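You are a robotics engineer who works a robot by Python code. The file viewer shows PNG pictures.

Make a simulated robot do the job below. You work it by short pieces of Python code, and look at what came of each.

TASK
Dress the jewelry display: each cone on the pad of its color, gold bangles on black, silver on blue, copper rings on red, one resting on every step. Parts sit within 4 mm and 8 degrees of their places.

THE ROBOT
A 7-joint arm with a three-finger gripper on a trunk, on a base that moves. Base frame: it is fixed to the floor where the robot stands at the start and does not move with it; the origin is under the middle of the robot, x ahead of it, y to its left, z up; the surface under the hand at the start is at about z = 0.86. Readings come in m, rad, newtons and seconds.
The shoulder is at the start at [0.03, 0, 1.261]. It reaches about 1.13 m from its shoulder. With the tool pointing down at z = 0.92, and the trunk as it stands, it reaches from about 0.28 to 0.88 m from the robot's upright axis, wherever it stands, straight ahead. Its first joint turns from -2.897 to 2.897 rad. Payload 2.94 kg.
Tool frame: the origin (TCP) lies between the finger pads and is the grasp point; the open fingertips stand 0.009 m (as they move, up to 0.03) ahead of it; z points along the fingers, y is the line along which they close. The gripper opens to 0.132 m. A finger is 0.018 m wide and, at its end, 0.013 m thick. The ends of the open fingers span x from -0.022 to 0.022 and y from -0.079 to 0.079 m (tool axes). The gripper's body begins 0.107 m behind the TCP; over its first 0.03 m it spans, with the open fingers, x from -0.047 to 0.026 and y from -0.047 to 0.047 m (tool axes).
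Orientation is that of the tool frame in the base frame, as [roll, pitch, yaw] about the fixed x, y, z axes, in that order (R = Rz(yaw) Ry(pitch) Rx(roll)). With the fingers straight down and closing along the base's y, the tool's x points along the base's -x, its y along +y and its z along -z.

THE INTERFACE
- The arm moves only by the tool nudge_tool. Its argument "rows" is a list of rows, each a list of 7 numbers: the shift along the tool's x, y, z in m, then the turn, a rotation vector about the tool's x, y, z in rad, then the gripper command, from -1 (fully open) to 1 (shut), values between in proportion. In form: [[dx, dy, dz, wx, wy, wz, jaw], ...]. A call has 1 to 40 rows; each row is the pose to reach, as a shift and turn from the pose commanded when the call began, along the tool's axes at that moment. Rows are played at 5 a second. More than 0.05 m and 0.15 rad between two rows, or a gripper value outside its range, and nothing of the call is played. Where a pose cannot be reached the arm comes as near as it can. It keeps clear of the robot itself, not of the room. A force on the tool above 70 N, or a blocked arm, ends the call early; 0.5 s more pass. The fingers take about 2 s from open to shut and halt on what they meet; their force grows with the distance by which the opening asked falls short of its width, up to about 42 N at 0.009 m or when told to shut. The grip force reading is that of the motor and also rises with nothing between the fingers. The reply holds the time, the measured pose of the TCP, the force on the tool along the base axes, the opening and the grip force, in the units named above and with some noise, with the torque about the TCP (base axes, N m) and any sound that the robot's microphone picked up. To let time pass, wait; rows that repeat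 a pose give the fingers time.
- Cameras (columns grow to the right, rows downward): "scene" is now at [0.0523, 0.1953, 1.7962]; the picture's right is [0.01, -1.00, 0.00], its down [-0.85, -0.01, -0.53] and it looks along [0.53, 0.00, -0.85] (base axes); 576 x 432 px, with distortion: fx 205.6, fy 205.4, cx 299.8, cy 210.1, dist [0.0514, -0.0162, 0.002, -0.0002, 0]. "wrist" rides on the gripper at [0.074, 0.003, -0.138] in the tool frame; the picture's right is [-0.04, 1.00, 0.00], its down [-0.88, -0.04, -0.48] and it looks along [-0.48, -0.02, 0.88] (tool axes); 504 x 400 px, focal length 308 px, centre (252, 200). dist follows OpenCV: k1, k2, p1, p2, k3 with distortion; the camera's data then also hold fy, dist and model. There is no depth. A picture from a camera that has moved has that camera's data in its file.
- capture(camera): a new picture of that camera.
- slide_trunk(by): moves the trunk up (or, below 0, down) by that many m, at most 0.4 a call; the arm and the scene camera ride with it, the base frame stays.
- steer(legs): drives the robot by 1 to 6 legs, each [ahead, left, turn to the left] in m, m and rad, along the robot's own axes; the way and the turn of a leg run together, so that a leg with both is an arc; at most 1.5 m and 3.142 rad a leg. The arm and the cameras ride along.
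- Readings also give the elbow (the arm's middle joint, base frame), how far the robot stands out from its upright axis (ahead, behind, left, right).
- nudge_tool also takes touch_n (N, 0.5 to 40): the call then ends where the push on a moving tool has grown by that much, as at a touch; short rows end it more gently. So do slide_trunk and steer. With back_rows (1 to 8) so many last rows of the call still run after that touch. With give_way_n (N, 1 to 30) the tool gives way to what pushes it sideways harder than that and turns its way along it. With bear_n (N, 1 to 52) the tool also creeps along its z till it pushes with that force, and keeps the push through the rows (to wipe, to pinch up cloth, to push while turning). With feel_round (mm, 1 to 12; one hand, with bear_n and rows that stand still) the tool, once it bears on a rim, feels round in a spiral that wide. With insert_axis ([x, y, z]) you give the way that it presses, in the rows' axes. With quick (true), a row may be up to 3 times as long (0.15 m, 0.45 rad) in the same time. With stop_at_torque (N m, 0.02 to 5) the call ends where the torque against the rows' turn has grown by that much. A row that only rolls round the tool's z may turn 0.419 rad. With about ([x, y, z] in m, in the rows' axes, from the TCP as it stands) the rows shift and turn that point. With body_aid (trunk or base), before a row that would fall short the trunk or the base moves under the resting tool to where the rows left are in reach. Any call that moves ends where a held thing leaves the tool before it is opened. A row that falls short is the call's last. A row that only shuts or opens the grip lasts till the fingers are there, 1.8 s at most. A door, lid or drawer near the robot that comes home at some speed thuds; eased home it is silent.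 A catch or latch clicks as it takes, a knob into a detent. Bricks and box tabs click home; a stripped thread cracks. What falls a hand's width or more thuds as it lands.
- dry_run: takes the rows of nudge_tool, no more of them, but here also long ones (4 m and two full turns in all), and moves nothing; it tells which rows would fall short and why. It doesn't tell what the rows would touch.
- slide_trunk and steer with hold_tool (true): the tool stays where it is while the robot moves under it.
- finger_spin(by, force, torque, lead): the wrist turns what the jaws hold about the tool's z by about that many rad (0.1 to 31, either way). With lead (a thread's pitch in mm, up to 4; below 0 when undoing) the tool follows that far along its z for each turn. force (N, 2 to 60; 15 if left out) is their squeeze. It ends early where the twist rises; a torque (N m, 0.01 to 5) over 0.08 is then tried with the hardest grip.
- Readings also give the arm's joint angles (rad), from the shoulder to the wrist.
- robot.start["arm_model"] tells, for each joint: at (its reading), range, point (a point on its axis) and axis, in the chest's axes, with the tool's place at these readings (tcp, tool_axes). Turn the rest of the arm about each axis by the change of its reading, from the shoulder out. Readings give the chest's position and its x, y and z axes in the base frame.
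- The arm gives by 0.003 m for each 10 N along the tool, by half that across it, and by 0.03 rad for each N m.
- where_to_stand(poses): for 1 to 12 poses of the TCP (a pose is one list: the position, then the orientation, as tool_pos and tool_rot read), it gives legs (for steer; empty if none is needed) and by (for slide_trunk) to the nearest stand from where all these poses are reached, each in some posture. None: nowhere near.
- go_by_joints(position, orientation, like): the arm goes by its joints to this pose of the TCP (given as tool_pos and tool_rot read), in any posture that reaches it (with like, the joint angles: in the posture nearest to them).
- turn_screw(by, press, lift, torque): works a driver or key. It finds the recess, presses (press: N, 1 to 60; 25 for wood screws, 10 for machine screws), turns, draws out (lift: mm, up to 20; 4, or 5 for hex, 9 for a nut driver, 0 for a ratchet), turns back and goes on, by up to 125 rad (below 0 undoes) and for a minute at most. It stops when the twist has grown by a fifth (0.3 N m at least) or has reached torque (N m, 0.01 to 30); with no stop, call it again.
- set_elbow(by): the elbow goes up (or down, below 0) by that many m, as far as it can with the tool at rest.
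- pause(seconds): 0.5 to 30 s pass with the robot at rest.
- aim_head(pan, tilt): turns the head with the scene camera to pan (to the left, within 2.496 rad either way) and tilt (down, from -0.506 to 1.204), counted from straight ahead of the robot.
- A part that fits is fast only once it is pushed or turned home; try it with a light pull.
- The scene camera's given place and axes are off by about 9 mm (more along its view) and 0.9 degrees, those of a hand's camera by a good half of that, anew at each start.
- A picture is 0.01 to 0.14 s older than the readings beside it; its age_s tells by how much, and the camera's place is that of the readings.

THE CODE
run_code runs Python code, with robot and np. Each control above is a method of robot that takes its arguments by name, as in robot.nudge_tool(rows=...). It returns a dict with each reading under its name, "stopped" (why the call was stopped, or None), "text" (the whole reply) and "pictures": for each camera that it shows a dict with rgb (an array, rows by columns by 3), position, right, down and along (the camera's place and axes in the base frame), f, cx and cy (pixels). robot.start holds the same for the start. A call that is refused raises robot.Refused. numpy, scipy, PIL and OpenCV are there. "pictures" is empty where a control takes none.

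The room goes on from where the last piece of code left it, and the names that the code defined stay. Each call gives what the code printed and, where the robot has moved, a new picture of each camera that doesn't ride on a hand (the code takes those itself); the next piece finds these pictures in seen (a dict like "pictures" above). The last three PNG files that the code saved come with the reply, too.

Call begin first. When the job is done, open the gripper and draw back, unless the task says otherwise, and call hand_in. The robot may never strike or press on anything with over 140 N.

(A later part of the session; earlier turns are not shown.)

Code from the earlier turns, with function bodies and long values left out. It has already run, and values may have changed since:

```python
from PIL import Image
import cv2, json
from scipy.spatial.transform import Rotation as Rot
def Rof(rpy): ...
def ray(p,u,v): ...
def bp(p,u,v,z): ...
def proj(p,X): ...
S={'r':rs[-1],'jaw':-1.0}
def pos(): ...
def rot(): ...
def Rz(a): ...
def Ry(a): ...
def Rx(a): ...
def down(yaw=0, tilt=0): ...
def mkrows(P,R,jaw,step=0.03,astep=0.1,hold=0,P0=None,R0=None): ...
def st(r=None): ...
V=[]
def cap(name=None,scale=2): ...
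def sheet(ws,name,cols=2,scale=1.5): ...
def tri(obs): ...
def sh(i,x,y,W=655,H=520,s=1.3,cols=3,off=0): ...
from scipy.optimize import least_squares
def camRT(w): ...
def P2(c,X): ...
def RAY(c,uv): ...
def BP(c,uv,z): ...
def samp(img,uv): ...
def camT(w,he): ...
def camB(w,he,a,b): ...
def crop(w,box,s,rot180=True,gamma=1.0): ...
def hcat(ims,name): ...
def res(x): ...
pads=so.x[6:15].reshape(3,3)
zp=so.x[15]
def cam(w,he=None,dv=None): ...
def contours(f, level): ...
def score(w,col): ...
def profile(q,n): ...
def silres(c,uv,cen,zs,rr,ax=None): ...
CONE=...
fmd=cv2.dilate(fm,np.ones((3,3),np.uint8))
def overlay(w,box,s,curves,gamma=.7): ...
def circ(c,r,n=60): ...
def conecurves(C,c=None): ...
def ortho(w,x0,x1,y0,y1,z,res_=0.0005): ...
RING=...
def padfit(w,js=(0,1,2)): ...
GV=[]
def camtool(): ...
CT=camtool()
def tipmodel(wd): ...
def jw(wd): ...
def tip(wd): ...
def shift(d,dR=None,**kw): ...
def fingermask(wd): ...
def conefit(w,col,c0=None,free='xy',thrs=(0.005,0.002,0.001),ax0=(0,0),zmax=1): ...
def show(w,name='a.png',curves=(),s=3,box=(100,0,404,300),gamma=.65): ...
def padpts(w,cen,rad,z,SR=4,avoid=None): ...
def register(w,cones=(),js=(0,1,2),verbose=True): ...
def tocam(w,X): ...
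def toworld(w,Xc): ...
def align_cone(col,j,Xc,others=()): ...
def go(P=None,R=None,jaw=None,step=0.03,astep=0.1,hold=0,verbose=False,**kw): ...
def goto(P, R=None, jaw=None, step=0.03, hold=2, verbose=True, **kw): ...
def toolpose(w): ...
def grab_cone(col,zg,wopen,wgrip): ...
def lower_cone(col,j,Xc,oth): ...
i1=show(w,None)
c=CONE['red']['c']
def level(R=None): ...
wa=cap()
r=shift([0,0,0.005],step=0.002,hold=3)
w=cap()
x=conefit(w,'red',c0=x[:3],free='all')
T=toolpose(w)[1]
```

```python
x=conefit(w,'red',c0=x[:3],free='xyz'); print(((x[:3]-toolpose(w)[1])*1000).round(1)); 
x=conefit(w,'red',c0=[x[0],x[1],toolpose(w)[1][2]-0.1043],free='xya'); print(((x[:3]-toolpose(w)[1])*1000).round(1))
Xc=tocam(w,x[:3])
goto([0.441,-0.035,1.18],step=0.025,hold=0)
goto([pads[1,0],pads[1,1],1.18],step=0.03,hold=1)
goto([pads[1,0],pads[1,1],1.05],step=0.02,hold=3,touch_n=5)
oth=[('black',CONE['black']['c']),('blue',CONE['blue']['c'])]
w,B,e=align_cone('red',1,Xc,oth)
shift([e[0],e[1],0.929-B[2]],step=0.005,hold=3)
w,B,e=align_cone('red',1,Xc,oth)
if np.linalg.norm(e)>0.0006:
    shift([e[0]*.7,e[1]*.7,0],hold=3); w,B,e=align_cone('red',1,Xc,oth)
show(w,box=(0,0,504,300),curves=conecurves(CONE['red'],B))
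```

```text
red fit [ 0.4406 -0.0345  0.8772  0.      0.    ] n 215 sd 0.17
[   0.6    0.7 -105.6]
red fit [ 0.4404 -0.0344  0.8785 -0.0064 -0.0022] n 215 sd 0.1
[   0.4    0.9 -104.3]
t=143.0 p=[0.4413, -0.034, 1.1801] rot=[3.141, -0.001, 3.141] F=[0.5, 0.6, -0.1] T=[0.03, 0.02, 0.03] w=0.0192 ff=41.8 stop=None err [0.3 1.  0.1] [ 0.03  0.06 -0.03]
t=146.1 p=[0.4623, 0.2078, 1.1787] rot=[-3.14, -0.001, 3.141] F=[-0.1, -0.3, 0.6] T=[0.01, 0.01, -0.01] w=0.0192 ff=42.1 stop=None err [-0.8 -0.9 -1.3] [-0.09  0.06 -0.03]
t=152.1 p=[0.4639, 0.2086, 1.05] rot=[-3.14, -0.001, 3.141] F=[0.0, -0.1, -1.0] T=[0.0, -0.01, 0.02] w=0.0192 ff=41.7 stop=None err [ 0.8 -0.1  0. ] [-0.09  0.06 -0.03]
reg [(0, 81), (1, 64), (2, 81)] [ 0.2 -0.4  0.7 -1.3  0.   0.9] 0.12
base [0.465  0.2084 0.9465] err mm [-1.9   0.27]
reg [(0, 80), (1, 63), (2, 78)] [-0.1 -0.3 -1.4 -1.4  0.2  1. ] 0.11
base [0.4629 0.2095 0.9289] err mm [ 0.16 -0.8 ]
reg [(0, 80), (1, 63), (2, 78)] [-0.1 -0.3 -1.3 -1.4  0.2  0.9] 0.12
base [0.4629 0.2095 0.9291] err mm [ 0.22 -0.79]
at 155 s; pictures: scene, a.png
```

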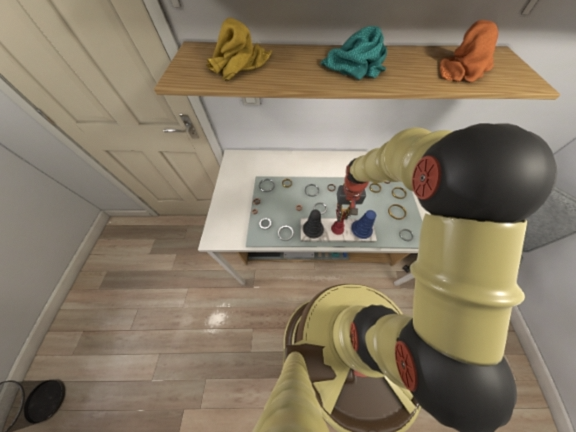

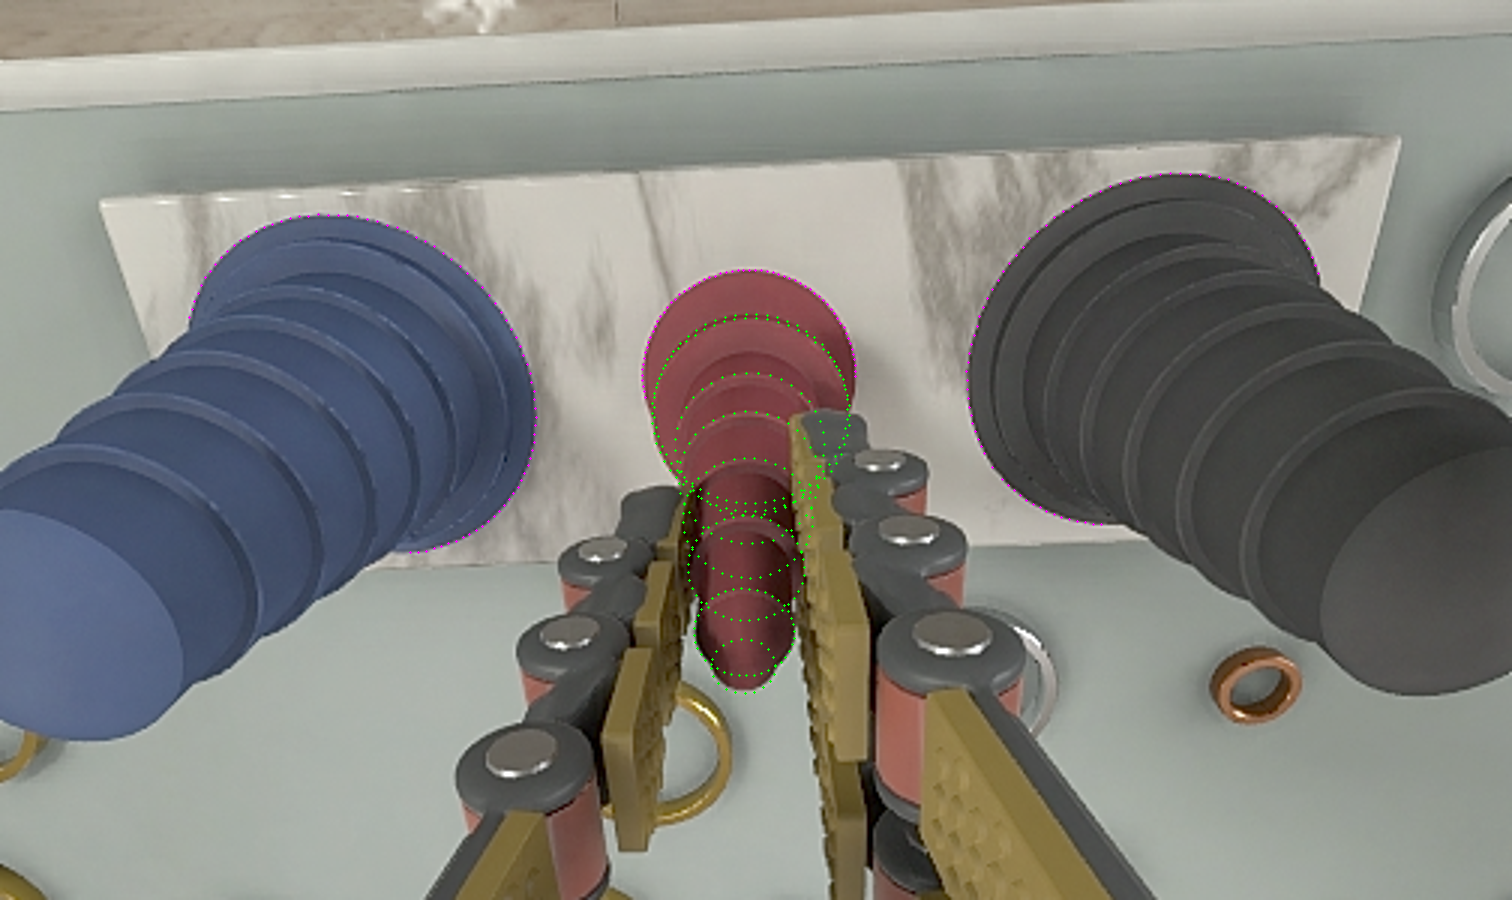

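```python
B=lower_cone('red',1,Xc,oth)
```

```text
t=157.3 p=[0.4622, 0.2073, 1.0138] rot=[-3.14, -0.001, 3.141] F=[0.1, 0.5, 0.0] T=[0.02, 0.0, -0.01] w=0.0192 ff=41.8 stop=None [0.31, 0.15, -0.21]
reg [(0, 80), (1, 60), (2, 80)] [ 0.2  0.5  0.4 -0.6  0.   0.3] 0.11
base [0.4627 0.2083 0.9099] err mm [0.41 0.43]
STOP stopped in row 13: the force on the tool changed by as much as was asked; the commanded po
t=160.3 p=[0.4626, 0.2085, 1.0007] rot=[-3.14, -0.001, 3.141] F=[0.9, 0.1, 0.6] T=[0.02, 0.05, 0.0] w=0.0192 ff=42.3 stop=stopped in row 13: the force on the tool changed by as much as was asked; the commanded pose now lies on the row's line, as far along as the tool got None
reg [(0, 80), (1, 67), (2, 80)] [ 0.2 -0.4  1.1 -0.9  0.1  0.8] 0.1
base [0.4629 0.2082 0.8977] err mm [0.14 0.46]
t=160.9 p=[0.4627, 0.2085, 1.0007] rot=[-3.139, -0.003, -3.141] F=[-0.9, 0.3, -0.1] T=[0.02, 0.04, -0.03] w=0.0192 ff=42.2 stop=None [0.0, 0.52, 0.8]
at 161 s; pictures: scene, a.png
```

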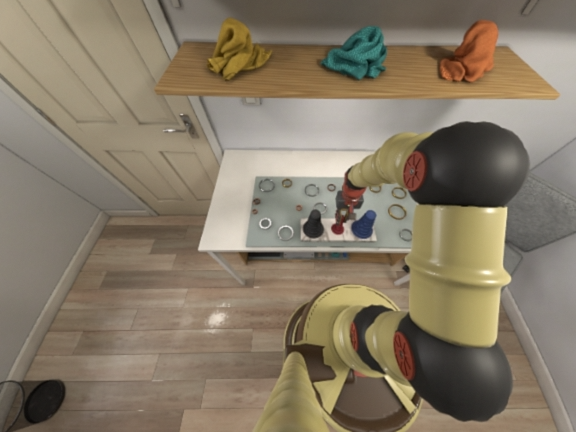

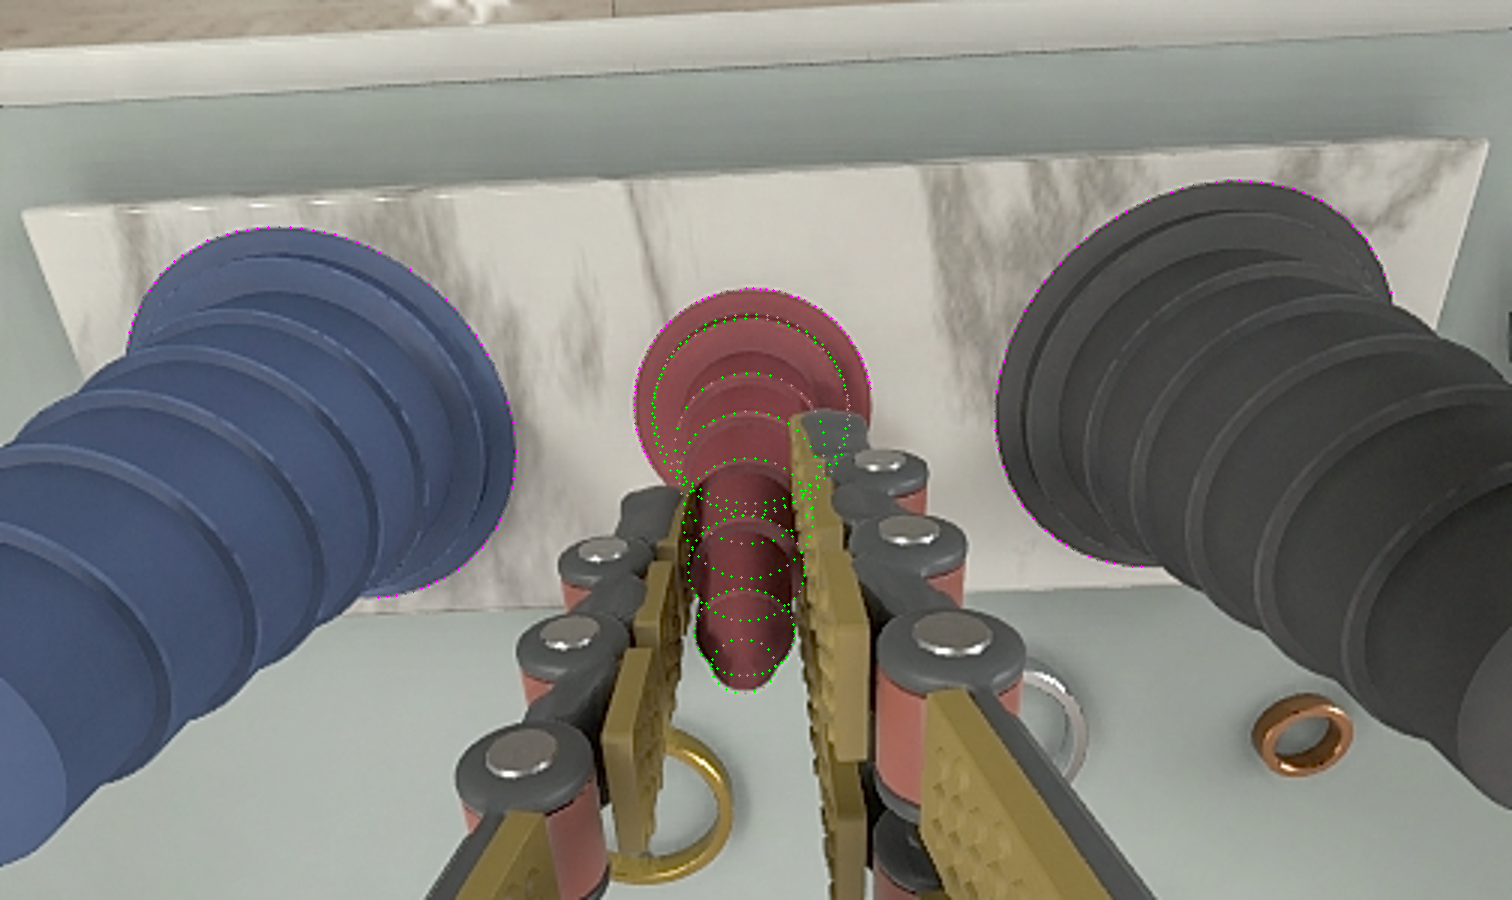

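```python
go(jaw=jw(0.03),hold=2); go(jaw=jw(0.045),hold=1); print(st())
shift([0,0,0.10],step=0.015,hold=2)
CONE['red']['c']=np.array([*pads[1,:2],zp])
w=cap(); register(w,[(k,C['c']) for k,C in CONE.items()]); w.pop('used')
show(w,box=(0,0,504,300),curves=sum([conecurves(C) for C in CONE.values()],[]))
goto([0.42,0.36,1.25],down(90),jaw=jw(0.095))
ps=robot.capture(camera='scene')['pictures']['scene']
def projs(p,X):
    K=np.array([[p['f'],0,p['cx']],[0,p['fy'],p['cy']],[0,0,1.]]); R=np.stack([p['right'],p['down'],p['along']])
    return cv2.projectPoints((np.atleast_2d(X)-p['position'])@R.T,np.zeros(3),np.zeros(3),K,p['dist'])[0][:,0]
u,v=projs(ps,pos()+[0,0,0.08])[0]; box=(int(u)-70,int(v)-70,int(u)+70,int(v)+50)
im=np.array(crop(ps,box,9,False,.8))
for X in ([0,0,0],CT[1],[0.10,0.005,-0.134],[0,0,-0.107],[0,0.0475,0.023],[0,-0.0475,0.023]):
    a=(projs(ps,pos()+rot()@np.array(X))[0]-box[:2]+[-4.5,-5.5])*9; cv2.circle(im,(int(a[0]),int(a[1])),4,(0,255,0),-1)
Image.fromarray(im).save('b.png')
```

```text
t=163.5 p=[0.4629, 0.2083, 1.0007] rot=[-3.137, -0.005, -3.141] F=[0.0, 0.7, 0.7] T=[-0.01, -0.03, -0.02] w=0.0449 ff=0.0 stop=None
reg [(0, 82), (1, 97), (2, 61)] [-0.2  0.3  0.2  0.1 -0.  -0.1] 0.13
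t=169.4 p=[0.4194, 0.3602, 1.2494] rot=[3.133, -0.003, -1.567] F=[-0.6, 0.8, 0.3] T=[-0.02, -0.01, 0.02] w=0.0953 ff=0.1 stop=None err [-0.6  0.2 -0.6] [-0.17  0.49  0.22]
at 169 s; pictures: scene, a.png, b.png
```

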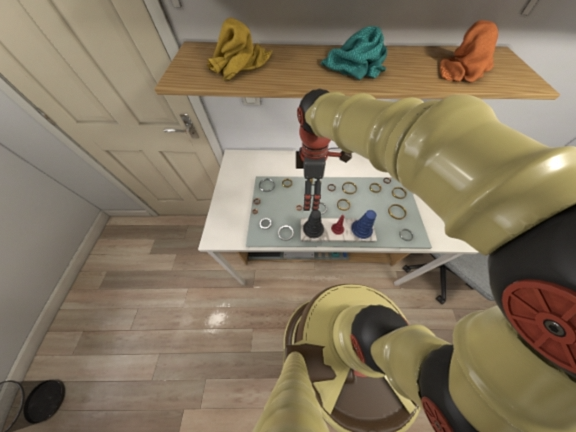

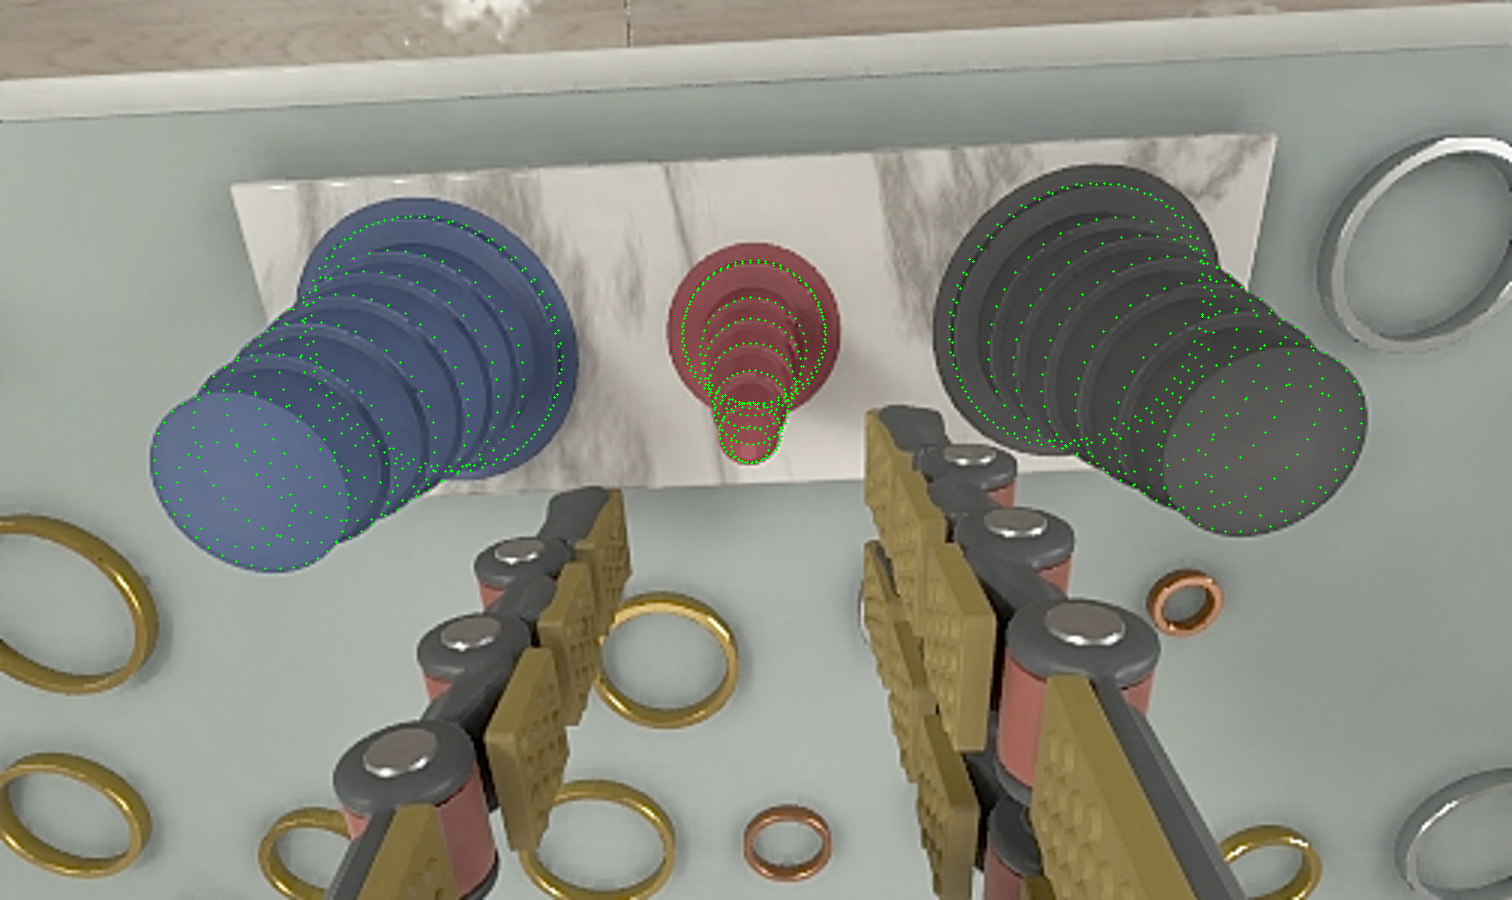

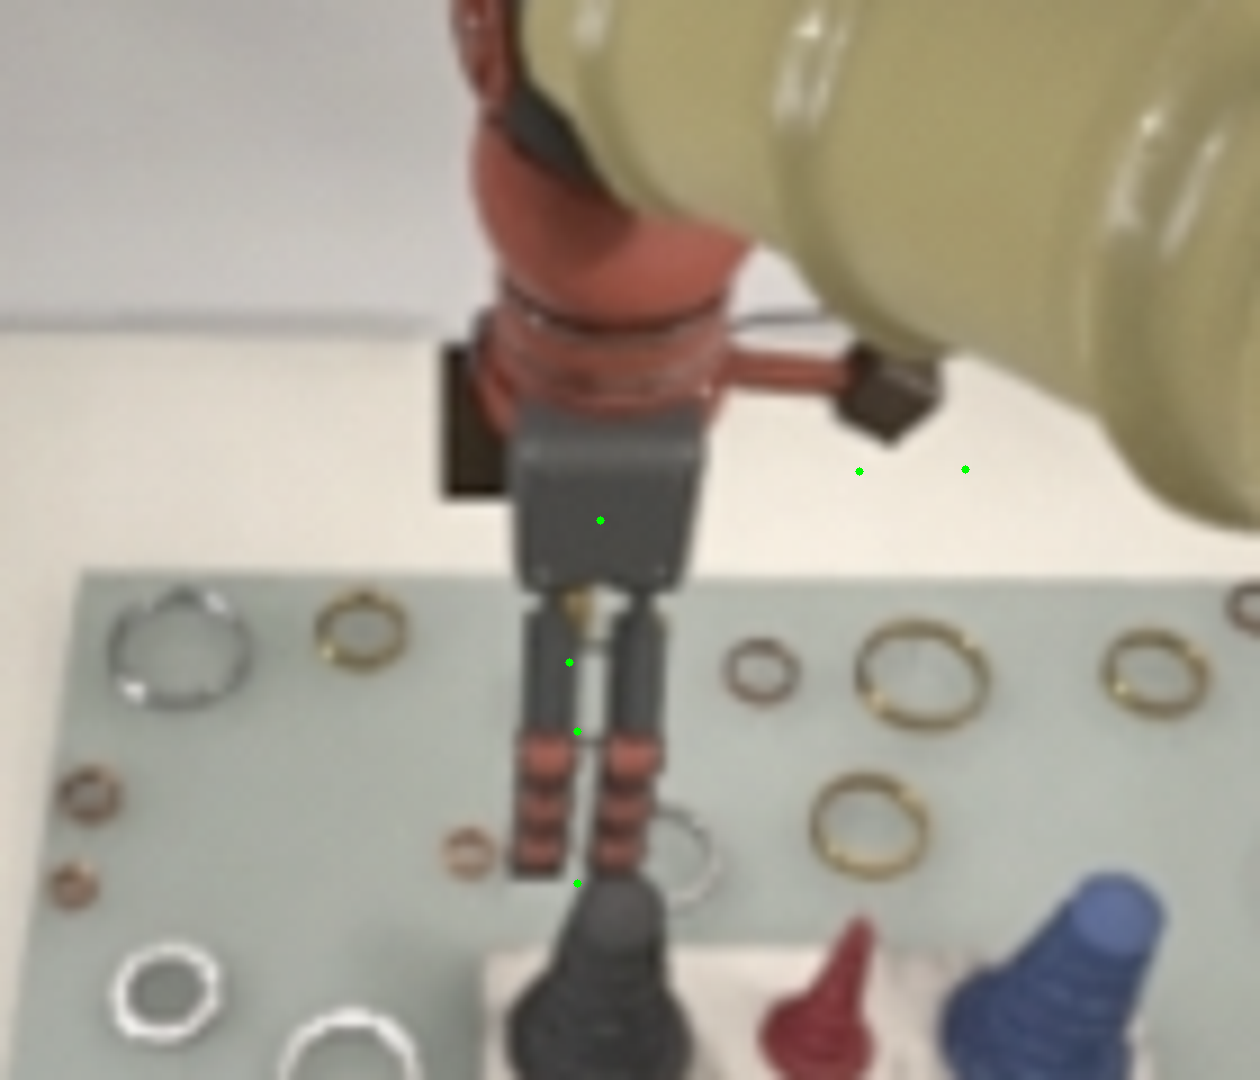

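```python
goto([0.50,0.20,1.14],down(0),hold=0,verbose=False)
goto([0.61,0.03,1.09],hold=0,verbose=False)
goto([0.63,0.03,0.98],hold=2)
cap()
goto([0.63,0.03,0.915],step=0.015,hold=2)
cap()
touch={}
for wd in (0.088,0.058,0.028):
    go(jaw=jw(wd),hold=3)
    r=shift([0,0,-0.025],step=0.001,touch_n=2.5)
    r2=robot.pause(seconds=0.6); S['r']=r2
    w=cap(); T=toolpose(w)[1]
    print(wd,st(),r2.get('mean force'),'mat z by model',round(pos()[2]-tip(wd),4),round(T[2]-tip(wd),4)); touch[wd]=T[2]
    shift([0,0,0.012],step=0.005)
show(w,box=(0,0,504,300))
```

```text
t=178.0 p=[0.6279, 0.0284, 0.9836] rot=[3.139, -0.005, 3.139] F=[-1.8, 0.6, -0.5] T=[0.01, 0.02, -0.01] w=0.0953 ff=0.1 stop=None err [-2.1 -1.6  3.6] [ 0.15  0.29 -0.15]
t=179.5 p=[0.6283, 0.0319, 0.9141] rot=[3.139, -0.008, 3.137] F=[-0.4, 0.7, -0.3] T=[0.01, 0.01, 0.01] w=0.0953 ff=0.0 stop=None err [-1.7  1.9 -0.9] [ 0.15  0.46 -0.26]
STOP stopped in row 19: the force on the tool changed by as much as was asked; the commanded po
0.088 t=185.5 p=[0.6294, 0.032, 0.8964] rot=[3.139, -0.008, 3.137] F=[0.3, 0.5, -0.4] T=[-0.03, 0.01, 0.01] w=0.0881 ff=0.1 stop=None [0.09, 0.06, 0.26] mat z by model 0.8716 0.8719
STOP stopped in row 10: the force on the tool changed by as much as was asked; the commanded po
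0.058 t=191.3 p=[0.63, 0.0306, 0.9018] rot=[3.137, 0.001, 3.138] F=[0.1, -0.2, -0.4] T=[0.01, 0.0, 0.02] w=0.058 ff=0.0 stop=None [-0.18, -0.08, 0.0] mat z by model 0.8728 0.8726
STOP stopped in row 15: the force on the tool changed by as much as was asked; the commanded po
0.028 t=198.1 p=[0.6311, 0.0321, 0.9015] rot=[3.136, -0.001, 3.138] F=[-0.2, 0.3, 0.2] T=[0.0, 0.01, 0.04] w=0.0278 ff=0.1 stop=None [-0.32, 0.11, -0.01] mat z by model 0.8722 0.8724
at 199 s; pictures: scene, a.png
```

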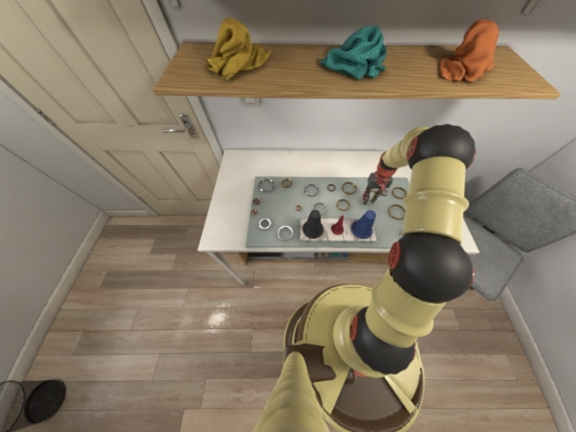

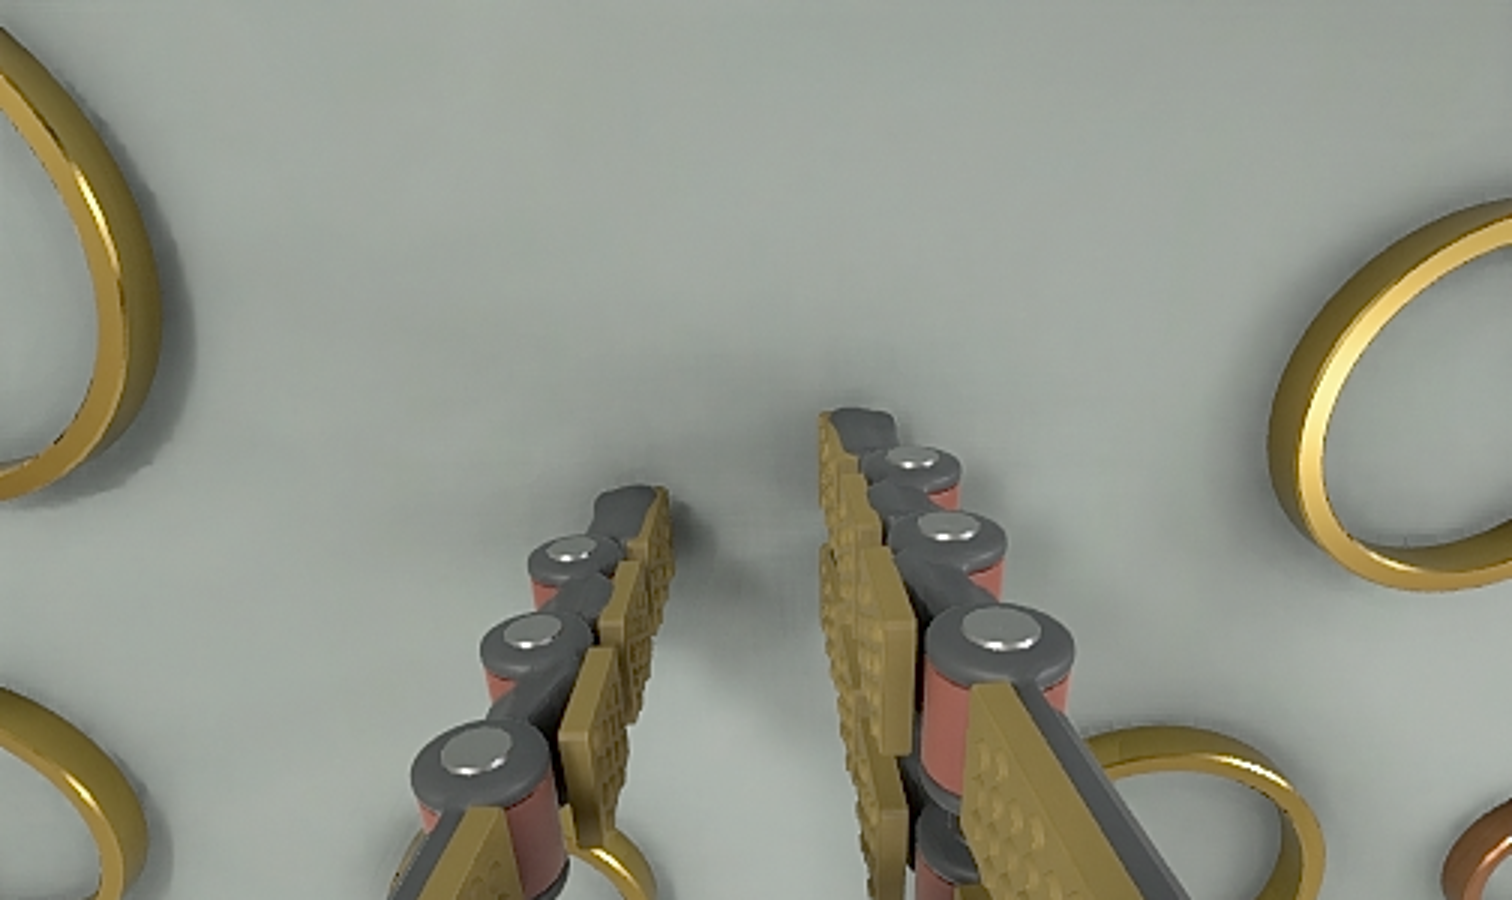

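```python
ZM=0.8722
def rscore(w,kind):
    I=w['rgb'].astype(float); R,G,B=I[...,0],I[...,1],I[...,2]
    if kind=='G': return (R-B)/(R+B+20),0.13
    if kind=='C': return (R-G)/(R+G+20),0.05
def ringres(c,uv,cen,ri,ro,h,cr=0.0012,ax=None):
    # cen: centre of the ring's underside; returns signed distances to outer and inner outline
    a=np.linspace(0,np.pi/2,4); zs=np.r_[cr*(1-np.cos(a)),np.linspace(cr,h-cr,6)[1:-1],h-cr+cr*np.sin(a)]
    ins=np.r_[cr*(1-np.sin(a)),np.zeros(4),cr*(1-np.cos(a))]
    d=RAY(c,uv); t=(cen[2]+zs[None,:]-c[1][2])/d[:,2:3]
    X=c[1][0]+t*d[:,0:1]-cen[0]; Y=c[1][1]+t*d[:,1:2]-cen[1]; rho=np.hypot(X,Y); i=np.arange(len(uv)); out=[]
    for f,k in ((rho-(ro-ins),np.argmin),(rho-(ri+ins),np.argmax)):
        k=k(f,1); e=np.stack([X[i,k],Y[i,k]],1)/rho[i,k][:,None]; sl=(e*d[:,:2]).sum(1)/d[:,2]
        out.append(f[i,k]/np.sqrt(1+sl**2))
    return out
for w in V:
    if 'fm' not in w: w['fm']=fingermask(w['gw']) if w['gw']<0.125 else fmd
def rpts(w,kind):
    key='pts'+kind
    if key not in w:
        if 'fm' not in w: w['fm']=fingermask(w['gw']) if w['gw']<0.125 else fmd
        uv=contours(*rscore(w,kind)); uv=uv[w['fm'][uv[:,1].astype(int),uv[:,0].astype(int)]==0]; w[key]=uv[RAY(cam(w),uv)[:,2]<-0.3]
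    return w[key]
GEO={}
for name,(x0,y0,ro) in RING.items():
    if name[0]=='S': continue
    x=np.array([ro/1000-0.005,ro/1000,0.009]); views=[]
    for w in V:
        c=cam(w); d=np.linalg.norm(c[1]-[x0,y0,ZM])
        if d>0.42: continue
        uv=rpts(w,name[0]); X=BP(c,uv,ZM+0.004); uv=uv[np.hypot(X[:,0]-x0,X[:,1]-y0)<ro/1000+0.009]
        if len(uv)>0.55*2*2*np.pi*ro/1000*308/d: views.append([c,uv,np.array([x0,y0])])
    views=views[-10:]
    for thr in (0.003,0.0015,0.001):
        sel=[]
        for c,uv,xy in views:
            a,b=ringres(c,uv,[*xy,ZM],*x); o=(abs(a)<abs(b)); k=np.minimum(abs(a),abs(b))<thr; sel.append((uv[k],o[k]))
        def rr(p):
            out=[]
            for i,((c,_,_),(uv,o)) in enumerate(zip(views,sel)):
                a,b=ringres(c,uv,[*p[3+2*i:5+2*i],ZM],*p[:3]); out.append(np.where(o,a,b))
            return np.concatenate(out)*1000
        f=least_squares(rr,np.r_[x,np.concatenate([v[2] for v in views])],loss='soft_l1',f_scale=0.3,x_scale=0.001)
        x=f.x[:3]
        for i,v in enumerate(views): v[2]=f.x[3+2*i:5+2*i]
    xy=np.median([v[2] for v in views],0); GEO[name]=dict(xy=xy,ri=x[0],ro=x[1],h=x[2])
    print(name,len(views),xy.round(4),(x*1000).round(1),f.fun.std().round(2))
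```

```text
G1 10 [ 0.572  -0.1064] [37.4 43.  10.6] 0.25
G2 1 [0.7198 0.1176] [34.5 39.9 10.9] 0.14
G3 4 [ 0.6897 -0.1451] [31.5 36.9 11. ] 0.16
G4 10 [0.6118 0.1615] [28.6 34.  11.3] 0.19
G5 5 [ 0.7231 -0.0251] [25.5 30.9 11. ] 0.17
G6 4 [0.7507 0.4586] [22.3 28.  10.6] 0.18
C1 3 [0.7238 0.214 ] [18.1 22.7  8.9] 0.16
Traceback (most recent call last):
  File "code31", line 44, in <module>
    f=least_squares(rr,np.r_[x,np.concatenate([v[2] for v in views])],loss='soft_l1',f_scale=0.3,x_scale=0.001)
                               ~~~~~~~~~~~~~~^^^^^^^^^^^^^^^^^^^^^^^
ValueError: need at least one array to concatenate
at 199 s; pictures: none, as the robot has not moved
```

```python
def bpx(uv,xt):
    d=RAY(CT,np.array(uv,float)); return CT[1]+d*((xt-CT[1][0])/d[:,0])[:,None]
g=GV[1]; print(g['gw'])
ims=[]
for box in ((0,230,150,400),(370,200,504,400)):
    im=np.array(crop(g,box,5,False,.6))
    for u in range((box[0]+9)//10*10,box[2],10): cv2.putText(im,str(u),((u-box[0])*5-8,12),0,0.4,(255,0,0),1); cv2.line(im,((u-box[0])*5+2,14),((u-box[0])*5+2,22),(255,0,0),1)
    for v in range(box[1]+10,box[3],10): cv2.putText(im,str(v),(0,(v-box[1])*5+6),0,0.4,(255,0,0),1)
    xt=0.008 if box[0]==0 else 0.021; sg=-1 if box[0]==0 else 1
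    for y in (0.022,0.03,0.04):
        for z in np.arange(-0.11,-0.03,0.01):
            a=(P2(CT,[xt,sg*y,z])[0]-box[:2]+.5)*5
            cv2.circle(im,(int(a[0]),int(a[1])),3,(0,255,0),-1); cv2.putText(im,f'{y*1000:.0f},{z*1000:.0f}',(int(a[0])+4,int(a[1])),0,0.4,(0,0,255),1)
    ims.append(Image.fromarray(im))
hcat(ims,'a.png')
```

```text
0.0861
at 199 s; pictures: a.png
```

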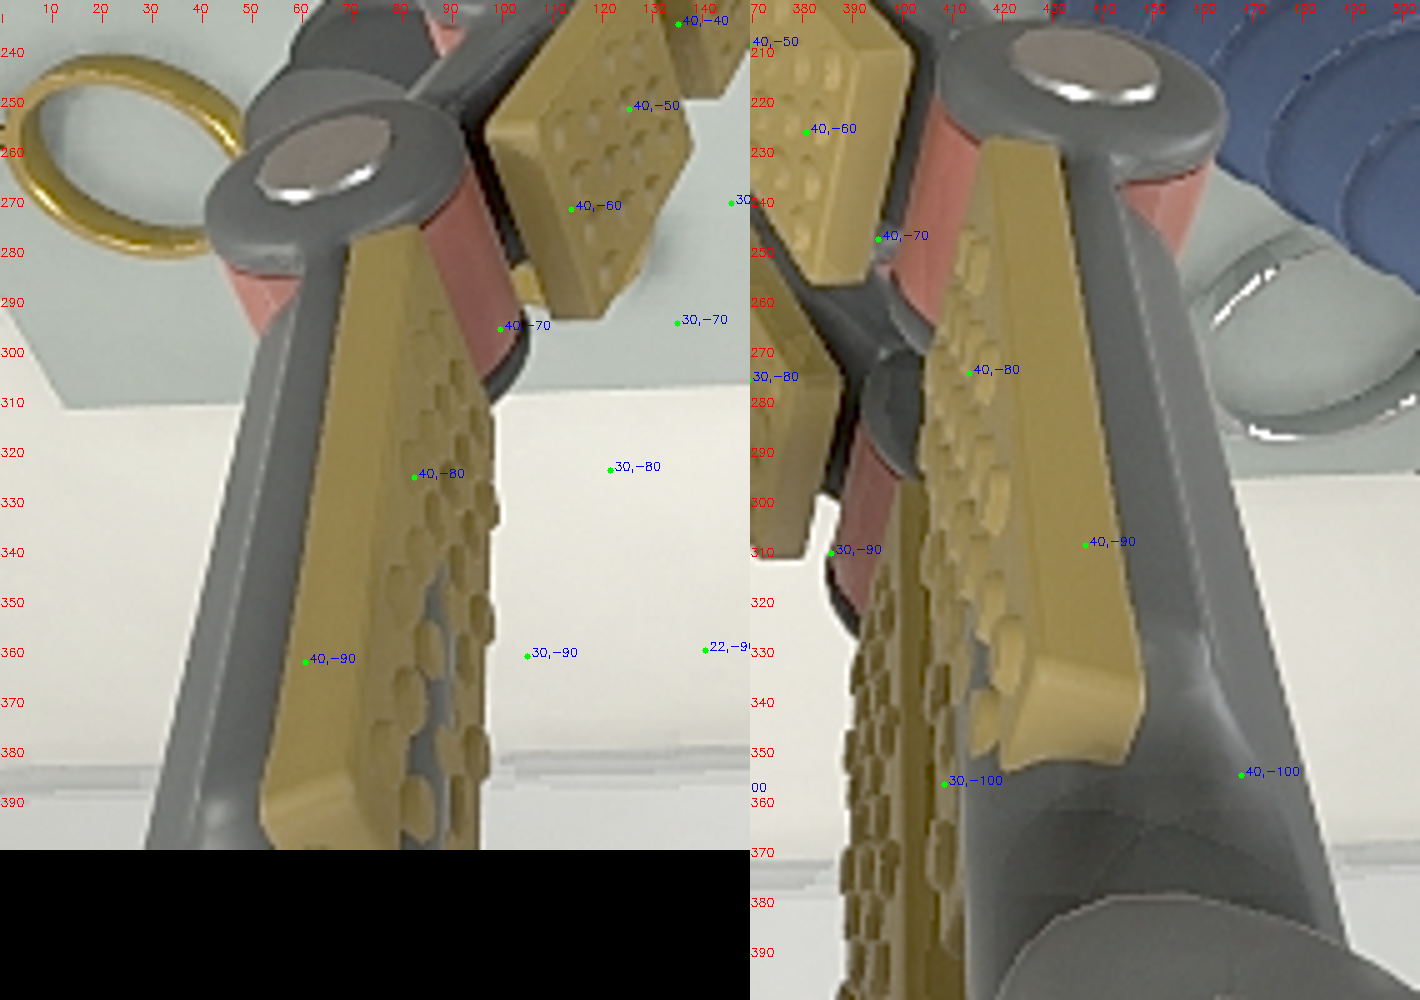

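```python
for k in range(6):
    for s in 'GS':
        n=f'{s}{k+1}'; GEO[n]=dict(xy=GEO[n]['xy'] if n in GEO else np.array(RING[n][:2])+[0,0.001],ri=0.0375-0.003*k,ro=0.043-0.003*k,h=0.0108)
for k in range(5):
    n=f'C{k+1}'; GEO[n]=dict(xy=GEO[n]['xy'] if n in GEO else np.array(RING[n][:2]),ri=0.0181-0.0025*k,ro=0.0227-0.0025*k,h=0.0089)
PLACED=[]
def handpts(wd):
    zt=tip(wd); out=[]
    def box(x0,x1,y0,y1,z0,z1,s=0.005):
        g=np.meshgrid(*[np.linspace(a,b,max(2,int((b-a)/s)+1)) for a,b in((x0,x1),(y0,y1),(z0,z1))]); out.append(np.stack([a.ravel() for a in g],1))
    for sg,xx in((-1,0.009),(1,0.022)):
        for (t,z0,z1) in((0.013,zt-0.016,zt),(0.024,zt-0.13,zt-0.016)):
            y=sorted([sg*wd/2,sg*(wd/2+t)]); box(-xx,xx,y[0],y[1],z0,z1)
    box(-0.047,0.047,-0.055,0.055,-0.2,-0.107,0.01); box(0.03,0.097,-0.012,0.022,-0.17,-0.128,0.008)
    return np.concatenate(out)
def clearance(P,R,wd,skip=None,skipcone=None):
    X=np.array(P)+handpts(wd)@R.T; out={}
    def cyl(c,r,z1): 
        a=np.hypot(X[:,0]-c[0],X[:,1]-c[1])-r; b=X[:,2]-z1
        return np.where((a>0)&(b>0),np.hypot(a,b),np.maximum(a,b)).min()
    for n,g in GEO.items():
        if n!=skip and n not in PLACED: out[n]=cyl(g['xy'],g['ro'],ZM+0.011)
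    for col,C in CONE.items():
        if col==skipcone: continue
        Rf,tf,r1,dr,hs,ht,rt=C['q']
        out[col]=min(cyl(C['c'],r1-dr*k+0.007,zp+tf+hs*(k+1)+(0.011 if k==C['n']-1 else 0)) for k in range(C['n']))
    d=np.maximum(np.abs(X-[0.464,0.2085,0.8])-[0.061,0.184,0.097],0); out['board']=np.linalg.norm(d,axis=1).min()
    k=min(out,key=out.get); return round(out[k]*1000),k
for n,g in GEO.items():
    wd=2*g['ro']+0.016; P=[*g['xy'],ZM+0.002+tip(2*g['ro'])]
    print(n,[(y,)+clearance(P,down(y),wd,n) for y in(0,30,-30,60,-60,90,-90)])
for col,wd,z in(('black',0.1,0.94),('blue',0.1,0.94),('red',0.06,0.933)):
    print(col,[(y,)+clearance([*CONE[col]['c'][:2],z],down(y),wd,None,col) for y in(0,30,-30,60,-60,90,-90)])
print(S['r']['text'])
```

```text
G1 [(0, 61, 'board'), (30, 40, 'G3'), (-30, 65, 'S5'), (60, 17, 'G3'), (-60, 32, 'S5'), (90, 19, 'G3'), (-90, 14, 'G3')]
G2 [(0, 11, 'C1'), (30, 13, 'C1'), (-30, 11, 'C1'), (60, 14, 'G4'), (-60, 37, 'C1'), (90, 13, 'G4'), (-90, 19, 'G4')]
G3 [(0, 24, 'G5'), (30, 24, 'G1'), (-30, 15, 'C2'), (60, 14, 'G1'), (-60, 12, 'C2'), (90, 13, 'G1'), (-90, 12, 'C2')]
G4 [(0, 25, 'S4'), (30, 23, 'S4'), (-30, 33, 'S4'), (60, 14, 'G2'), (-60, 25, 'board'), (90, 17, 'G2'), (-90, 12, 'G2')]
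G5 [(0, 26, 'C2'), (30, 12, 'C2'), (-30, 26, 'G3'), (60, 18, 'C2'), (-60, 46, 'G3'), (90, 46, 'C2'), (-90, 33, 'C2')]
G6 [(0, 12, 'S1'), (30, 10, 'S1'), (-30, 15, 'S1'), (60, 25, 'S1'), (-60, 39, 'S1'), (90, 48, 'S1'), (-90, 60, 'S1')]
C1 [(0, 8, 'G2'), (30, 13, 'G2'), (-30, 11, 'G2'), (60, 26, 'S2'), (-60, 33, 'G2'), (90, 32, 'G4'), (-90, 39, 'G4')]
S1 [(0, 14, 'G6'), (30, 19, 'G6'), (-30, 35, 'G6'), (60, 26, 'C3'), (-60, 65, 'C3'), (90, 25, 'C3'), (-90, 32, 'C3')]
S2 [(0, 19, 'C1'), (30, 23, 'C1'), (-30, 41, 'S4'), (60, 37, 'S4'), (-60, 19, 'S4'), (90, 16, 'S4'), (-90, 21, 'S4')]
S3 [(0, 0, 'board'), (30, 1, 'board'), (-30, 1, 'board'), (60, 23, 'board'), (-60, 22, 'S6'), (90, 9, 'black'), (-90, 44, 'board')]
S4 [(0, 5, 'black'), (30, 12, 'board'), (-30, 7, 'black'), (60, 0, 'board'), (-60, 3, 'board'), (90, 0, 'board'), (-90, 0, 'board')]
S5 [(0, 66, 'G1'), (30, 66, 'G1'), (-30, 41, 'G1'), (60, 37, 'G1'), (-60, 22, 'G1'), (90, 24, 'G1'), (-90, 24, 'G1')]
S6 [(0, 23, 'S3'), (30, 49, 'S3'), (-30, 16, 'C5'), (60, 62, 'C5'), (-60, 18, 'C5'), (90, 37, 'C5'), (-90, 25, 'C5')]
C2 [(0, 10, 'G5'), (30, 11, 'G5'), (-30, 16, 'G3'), (60, 8, 'G5'), (-60, 10, 'G3'), (90, 8, 'G3'), (-90, 14, 'G3')]
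C3 [(0, 30, 'C5'), (30, 14, 'C5'), (-30, 31, 'C5'), (60, 2, 'C5'), (-60, 13, 'C5'), (90, 7, 'C5'), (-90, 7, 'C5')]
C4 [(0, 27, 'S4'), (30, 19, 'black'), (-30, 30, 'S4'), (60, 15, 'board'), (-60, 21, 'board'), (90, 19, 'board'), (-90, 19, 'board')]
C5 [(0, 26, 'C3'), (30, 22, 'C3'), (-30, 13, 'C3'), (60, 7, 'C3'), (-60, 1, 'C3'), (90, 7, 'C3'), (-90, 7, 'C3')]
black [(0, 19, 'red'), (30, 21, 'board'), (-30, 21, 'board'), (60, 21, 'board'), (-60, 21, 'board'), (90, 21, 'board'), (-90, 21, 'board')]
blue [(0, 19, 'red'), (30, 21, 'board'), (-30, 21, 'board'), (60, 21, 'board'), (-60, 21, 'board'), (90, 21, 'board'), (-90, 21, 'board')]
red [(0, 7, 'board'), (30, 7, 'board'), (-30, 7, 'board'), (60, 7, 'board'), (-60, 7, 'board'), (90, 7, 'board'), (-90, 7, 'board')]
t: 198.9
tool_pos: [0.6296, 0.03, 0.9134]
tool_rot: [3.136, 0.001, 3.138]
ft_force: [-0.8, -0.2, 0.5]
wrist_torque: [-0.01, 0.01, 0.0]
grip_width: 0.0278
finger_force: 0.0
joint angles: [0.295, 0.496, 0.682, 1.285, 0.005, 0.675, -0.297]
elbow: [0.3455, 0.1163, 1.4833]
joints allow a turn about the tool's z of: [3.142, -2.618]
trunk travel left (down, up): [-0.3, 0.24]
robot x, y, heading: [0.0008, 0.2098, 0.004]
stands out: [0.692, 0.27, 0.27, 0.27]
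chest position: [0.0079, 0.2108, 1.2355]
chest axes: [[1.0, -0.0005, -0.0054], [0.0005, 1.0, 0.0005], [0.0054, -0.0005, 1.0]]
head pan, tilt: [0.012, 1.005]
at 199 s; pictures: none, as the robot has not moved
```

```python
p0=robot.start['pictures']['scene']; p1=seen['scene'] if 'scene' in seen else robot.capture(camera='scene')['pictures']['scene']
hcat([crop(p0,(85,85,115,110),20,False),crop(p1,(146,83,176,108),20,False),crop(p1,(540,83,570,108),20,False)],'a.png')
print(p1['position'],p1['along'])
for nm,pp,X,uv in (('blue pad',p0,[*pads[0,:2],zp],(317,231)),('black pad',p0,[*pads[2,:2],zp],(269,231)),('matL',p0,[0.797,0.629,ZM],(219,179)),('matR',p0,[0.797,-0.215,ZM],(368,180))):
    print(nm,(np.array(uv)-projs(pp,np.array(X))[0]).round(1))
```

```text
[0.056  0.4018 1.7722] [ 0.531   0.0071 -0.8473]
blue pad [-4.8 -7.1]
black pad [-4.5 -6.5]
matL [-6.1 -6.1]
matR [-5.2 -6.8]
at 199 s; pictures: a.png
```

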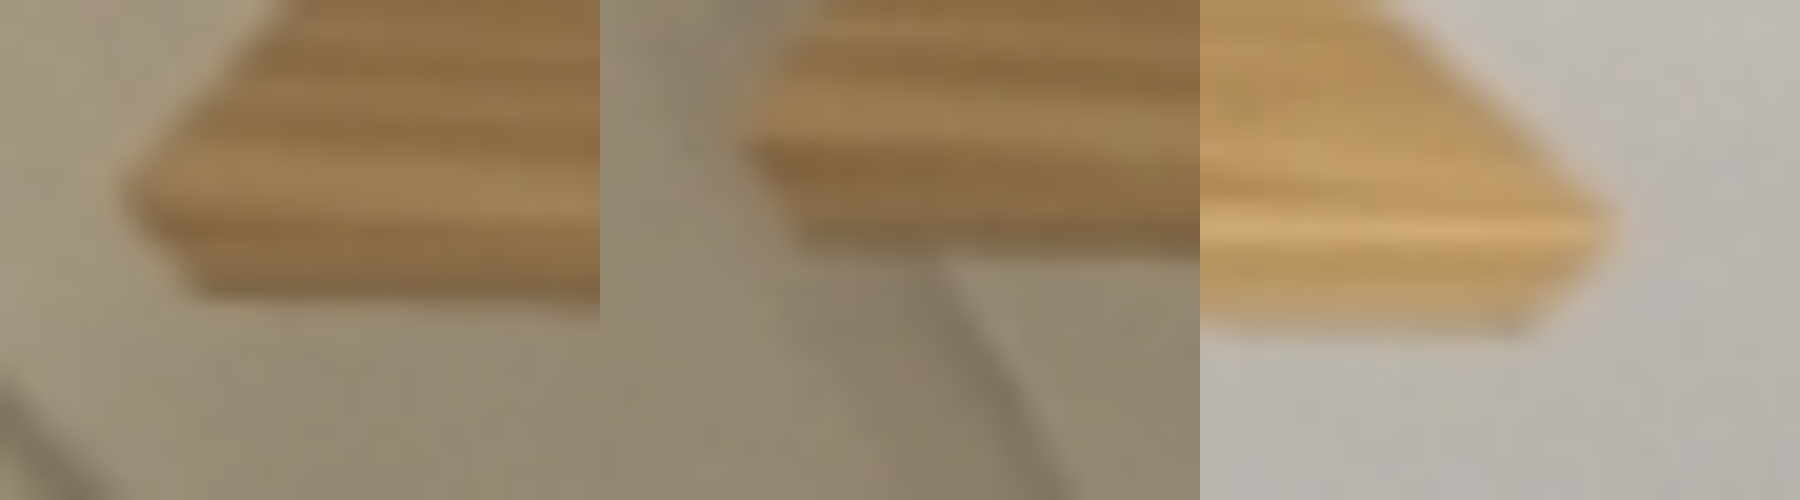

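```python
def fixcam(p):
    R=np.stack([p['right'],p['down'],p['along']],1)@Rot.from_rotvec([-6.6/205.6*0.98,5.1/205.6*0.98,0]).as_matrix()
    q=dict(p); q['right'],q['down'],q['along']=R.T; return q
q0,q1=fixcam(p0),fixcam(p1)
print(projs(q0,np.array([*pads[0,:2],zp])))
print(tri([(q0,94.3,99.3),(q1,155.7,95.0)])[0], tri([(q0,90.5,94),(q1,152.7,90)])[0])
```

```text
[[316.64672725 231.43816289]]
[0.71551084 0.85392055 1.36606537] [0.72208315 0.85824137 1.37871006]
at 199 s; pictures: none, as the robot has not moved
```

```python
def shelfgap():
    W=pos()-0.268*rot()[:,2]; E=np.array(S['r']['elbow']); t=np.linspace(0,1,30)[:,None]; X=W+(E-W)*t
    return round(float(np.min(np.hypot(np.maximum(0.715-X[:,0],0),np.maximum(np.abs(X[:,2]-1.372)-0.014,0))-(0.055+0.03*t[:,0]))),3)
def ringres2(c,uv,x,g):
    # x: mid-plane centre (3) and tilt vector (2)
    Rr=Rot.from_rotvec([x[3],x[4],0]).as_matrix(); c2=(Rr.T@c[0],Rr.T@(c[1]-x[:3]))
    return ringres(c2,uv,[0,0,-g['h']/2],g['ri'],g['ro'],g['h'])
def ringfit(w,n,x0=None,free='xy',thrs=(0.004,0.002,0.001),verbose=True,uv=None):
    g=GEO[n]; c=cam(w); uv=rpts(w,n[0]) if uv is None else uv
    x=np.r_[g['xy'],ZM+g['h']/2,0,0] if x0 is None else np.r_[x0,0,0][:5].astype(float)
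    idx={'xy':[0,1],'xyz':[0,1,2],'xya':[0,1,3,4],'all':[0,1,2,3,4]}[free]
    def full(y): z=x.copy(); z[idx]=y; return z
    for thr in thrs:
        a,b=ringres2(c,uv,x,g); k=np.minimum(abs(a),abs(b))<thr; o=(abs(a)<abs(b))[k]; u=uv[k]
        if k.sum()<20: print('ring not found'); return None
        f=least_squares(lambda y:np.where(o,*ringres2(c,u,full(y),g))*1000,x[idx],loss='soft_l1',f_scale=0.25,x_scale=0.001); x=full(f.x)
    w['used']=u; w['sd']=f.fun.std()
    if verbose: print(n,'fit',x[:3].round(4),'tilt',np.degrees(x[3:]).round(1),'n',len(u),'sd',f.fun.std().round(2),'rel',((x[:3]-toolpose(w)[1])*1000).round(1))
    return x
def ringcurves(n,x):
    g=GEO[n]; Rr=Rot.from_rotvec([x[3],x[4],0]).as_matrix()
    return [x[:3]+circ([0,0,g['h']/2],r_)@Rr.T for r_ in (g['ri'],g['ro'])]
def relevel(R=None):
    R=S['R'] if R is None else R
    e=Rot.from_matrix(rot()@R.T).as_rotvec()
    if np.linalg.norm(e)>np.radians(0.35):
        S['cR']=Rot.from_rotvec(e*0.7).as_matrix()@R; go(None,R,hold=2)
        print('levelled',np.degrees(e).round(2),np.degrees(Rot.from_matrix(rot()@R.T).as_rotvec()).round(2))
n='G1'; g=GEO[n]
shift([0,0,0.03])
goto([*g['xy'],0.94],down(0),jaw=jw(2*g['ro']+0.016)); relevel()
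w=cap(); x=ringfit(w,n); ringfit(w,n,x,'all'); show(w,curves=ringcurves(n,x))
```

```text
t=201.6 p=[0.5725, -0.1068, 0.9398] rot=[3.136, -0.001, 3.139] F=[-0.1, 0.1, 0.8] T=[0.02, 0.03, 0.0] w=0.102 ff=0.0 stop=None err [ 0.5 -0.4 -0.2] [ 0.32  0.06 -0.15]
levelled [ 0.32  0.06 -0.15] [-0.21  0.11 -0.09]
G1 fit [ 0.573  -0.1073  0.8776] tilt [0. 0.] n 952 sd 0.26 rel [  0.2   0.2 -60.8]
G1 fit [ 0.573  -0.1072  0.8783] tilt [-0.3  1.5] n 952 sd 0.22 rel [  0.1   0.2 -60.1]
at 202 s; pictures: scene, a.png
```

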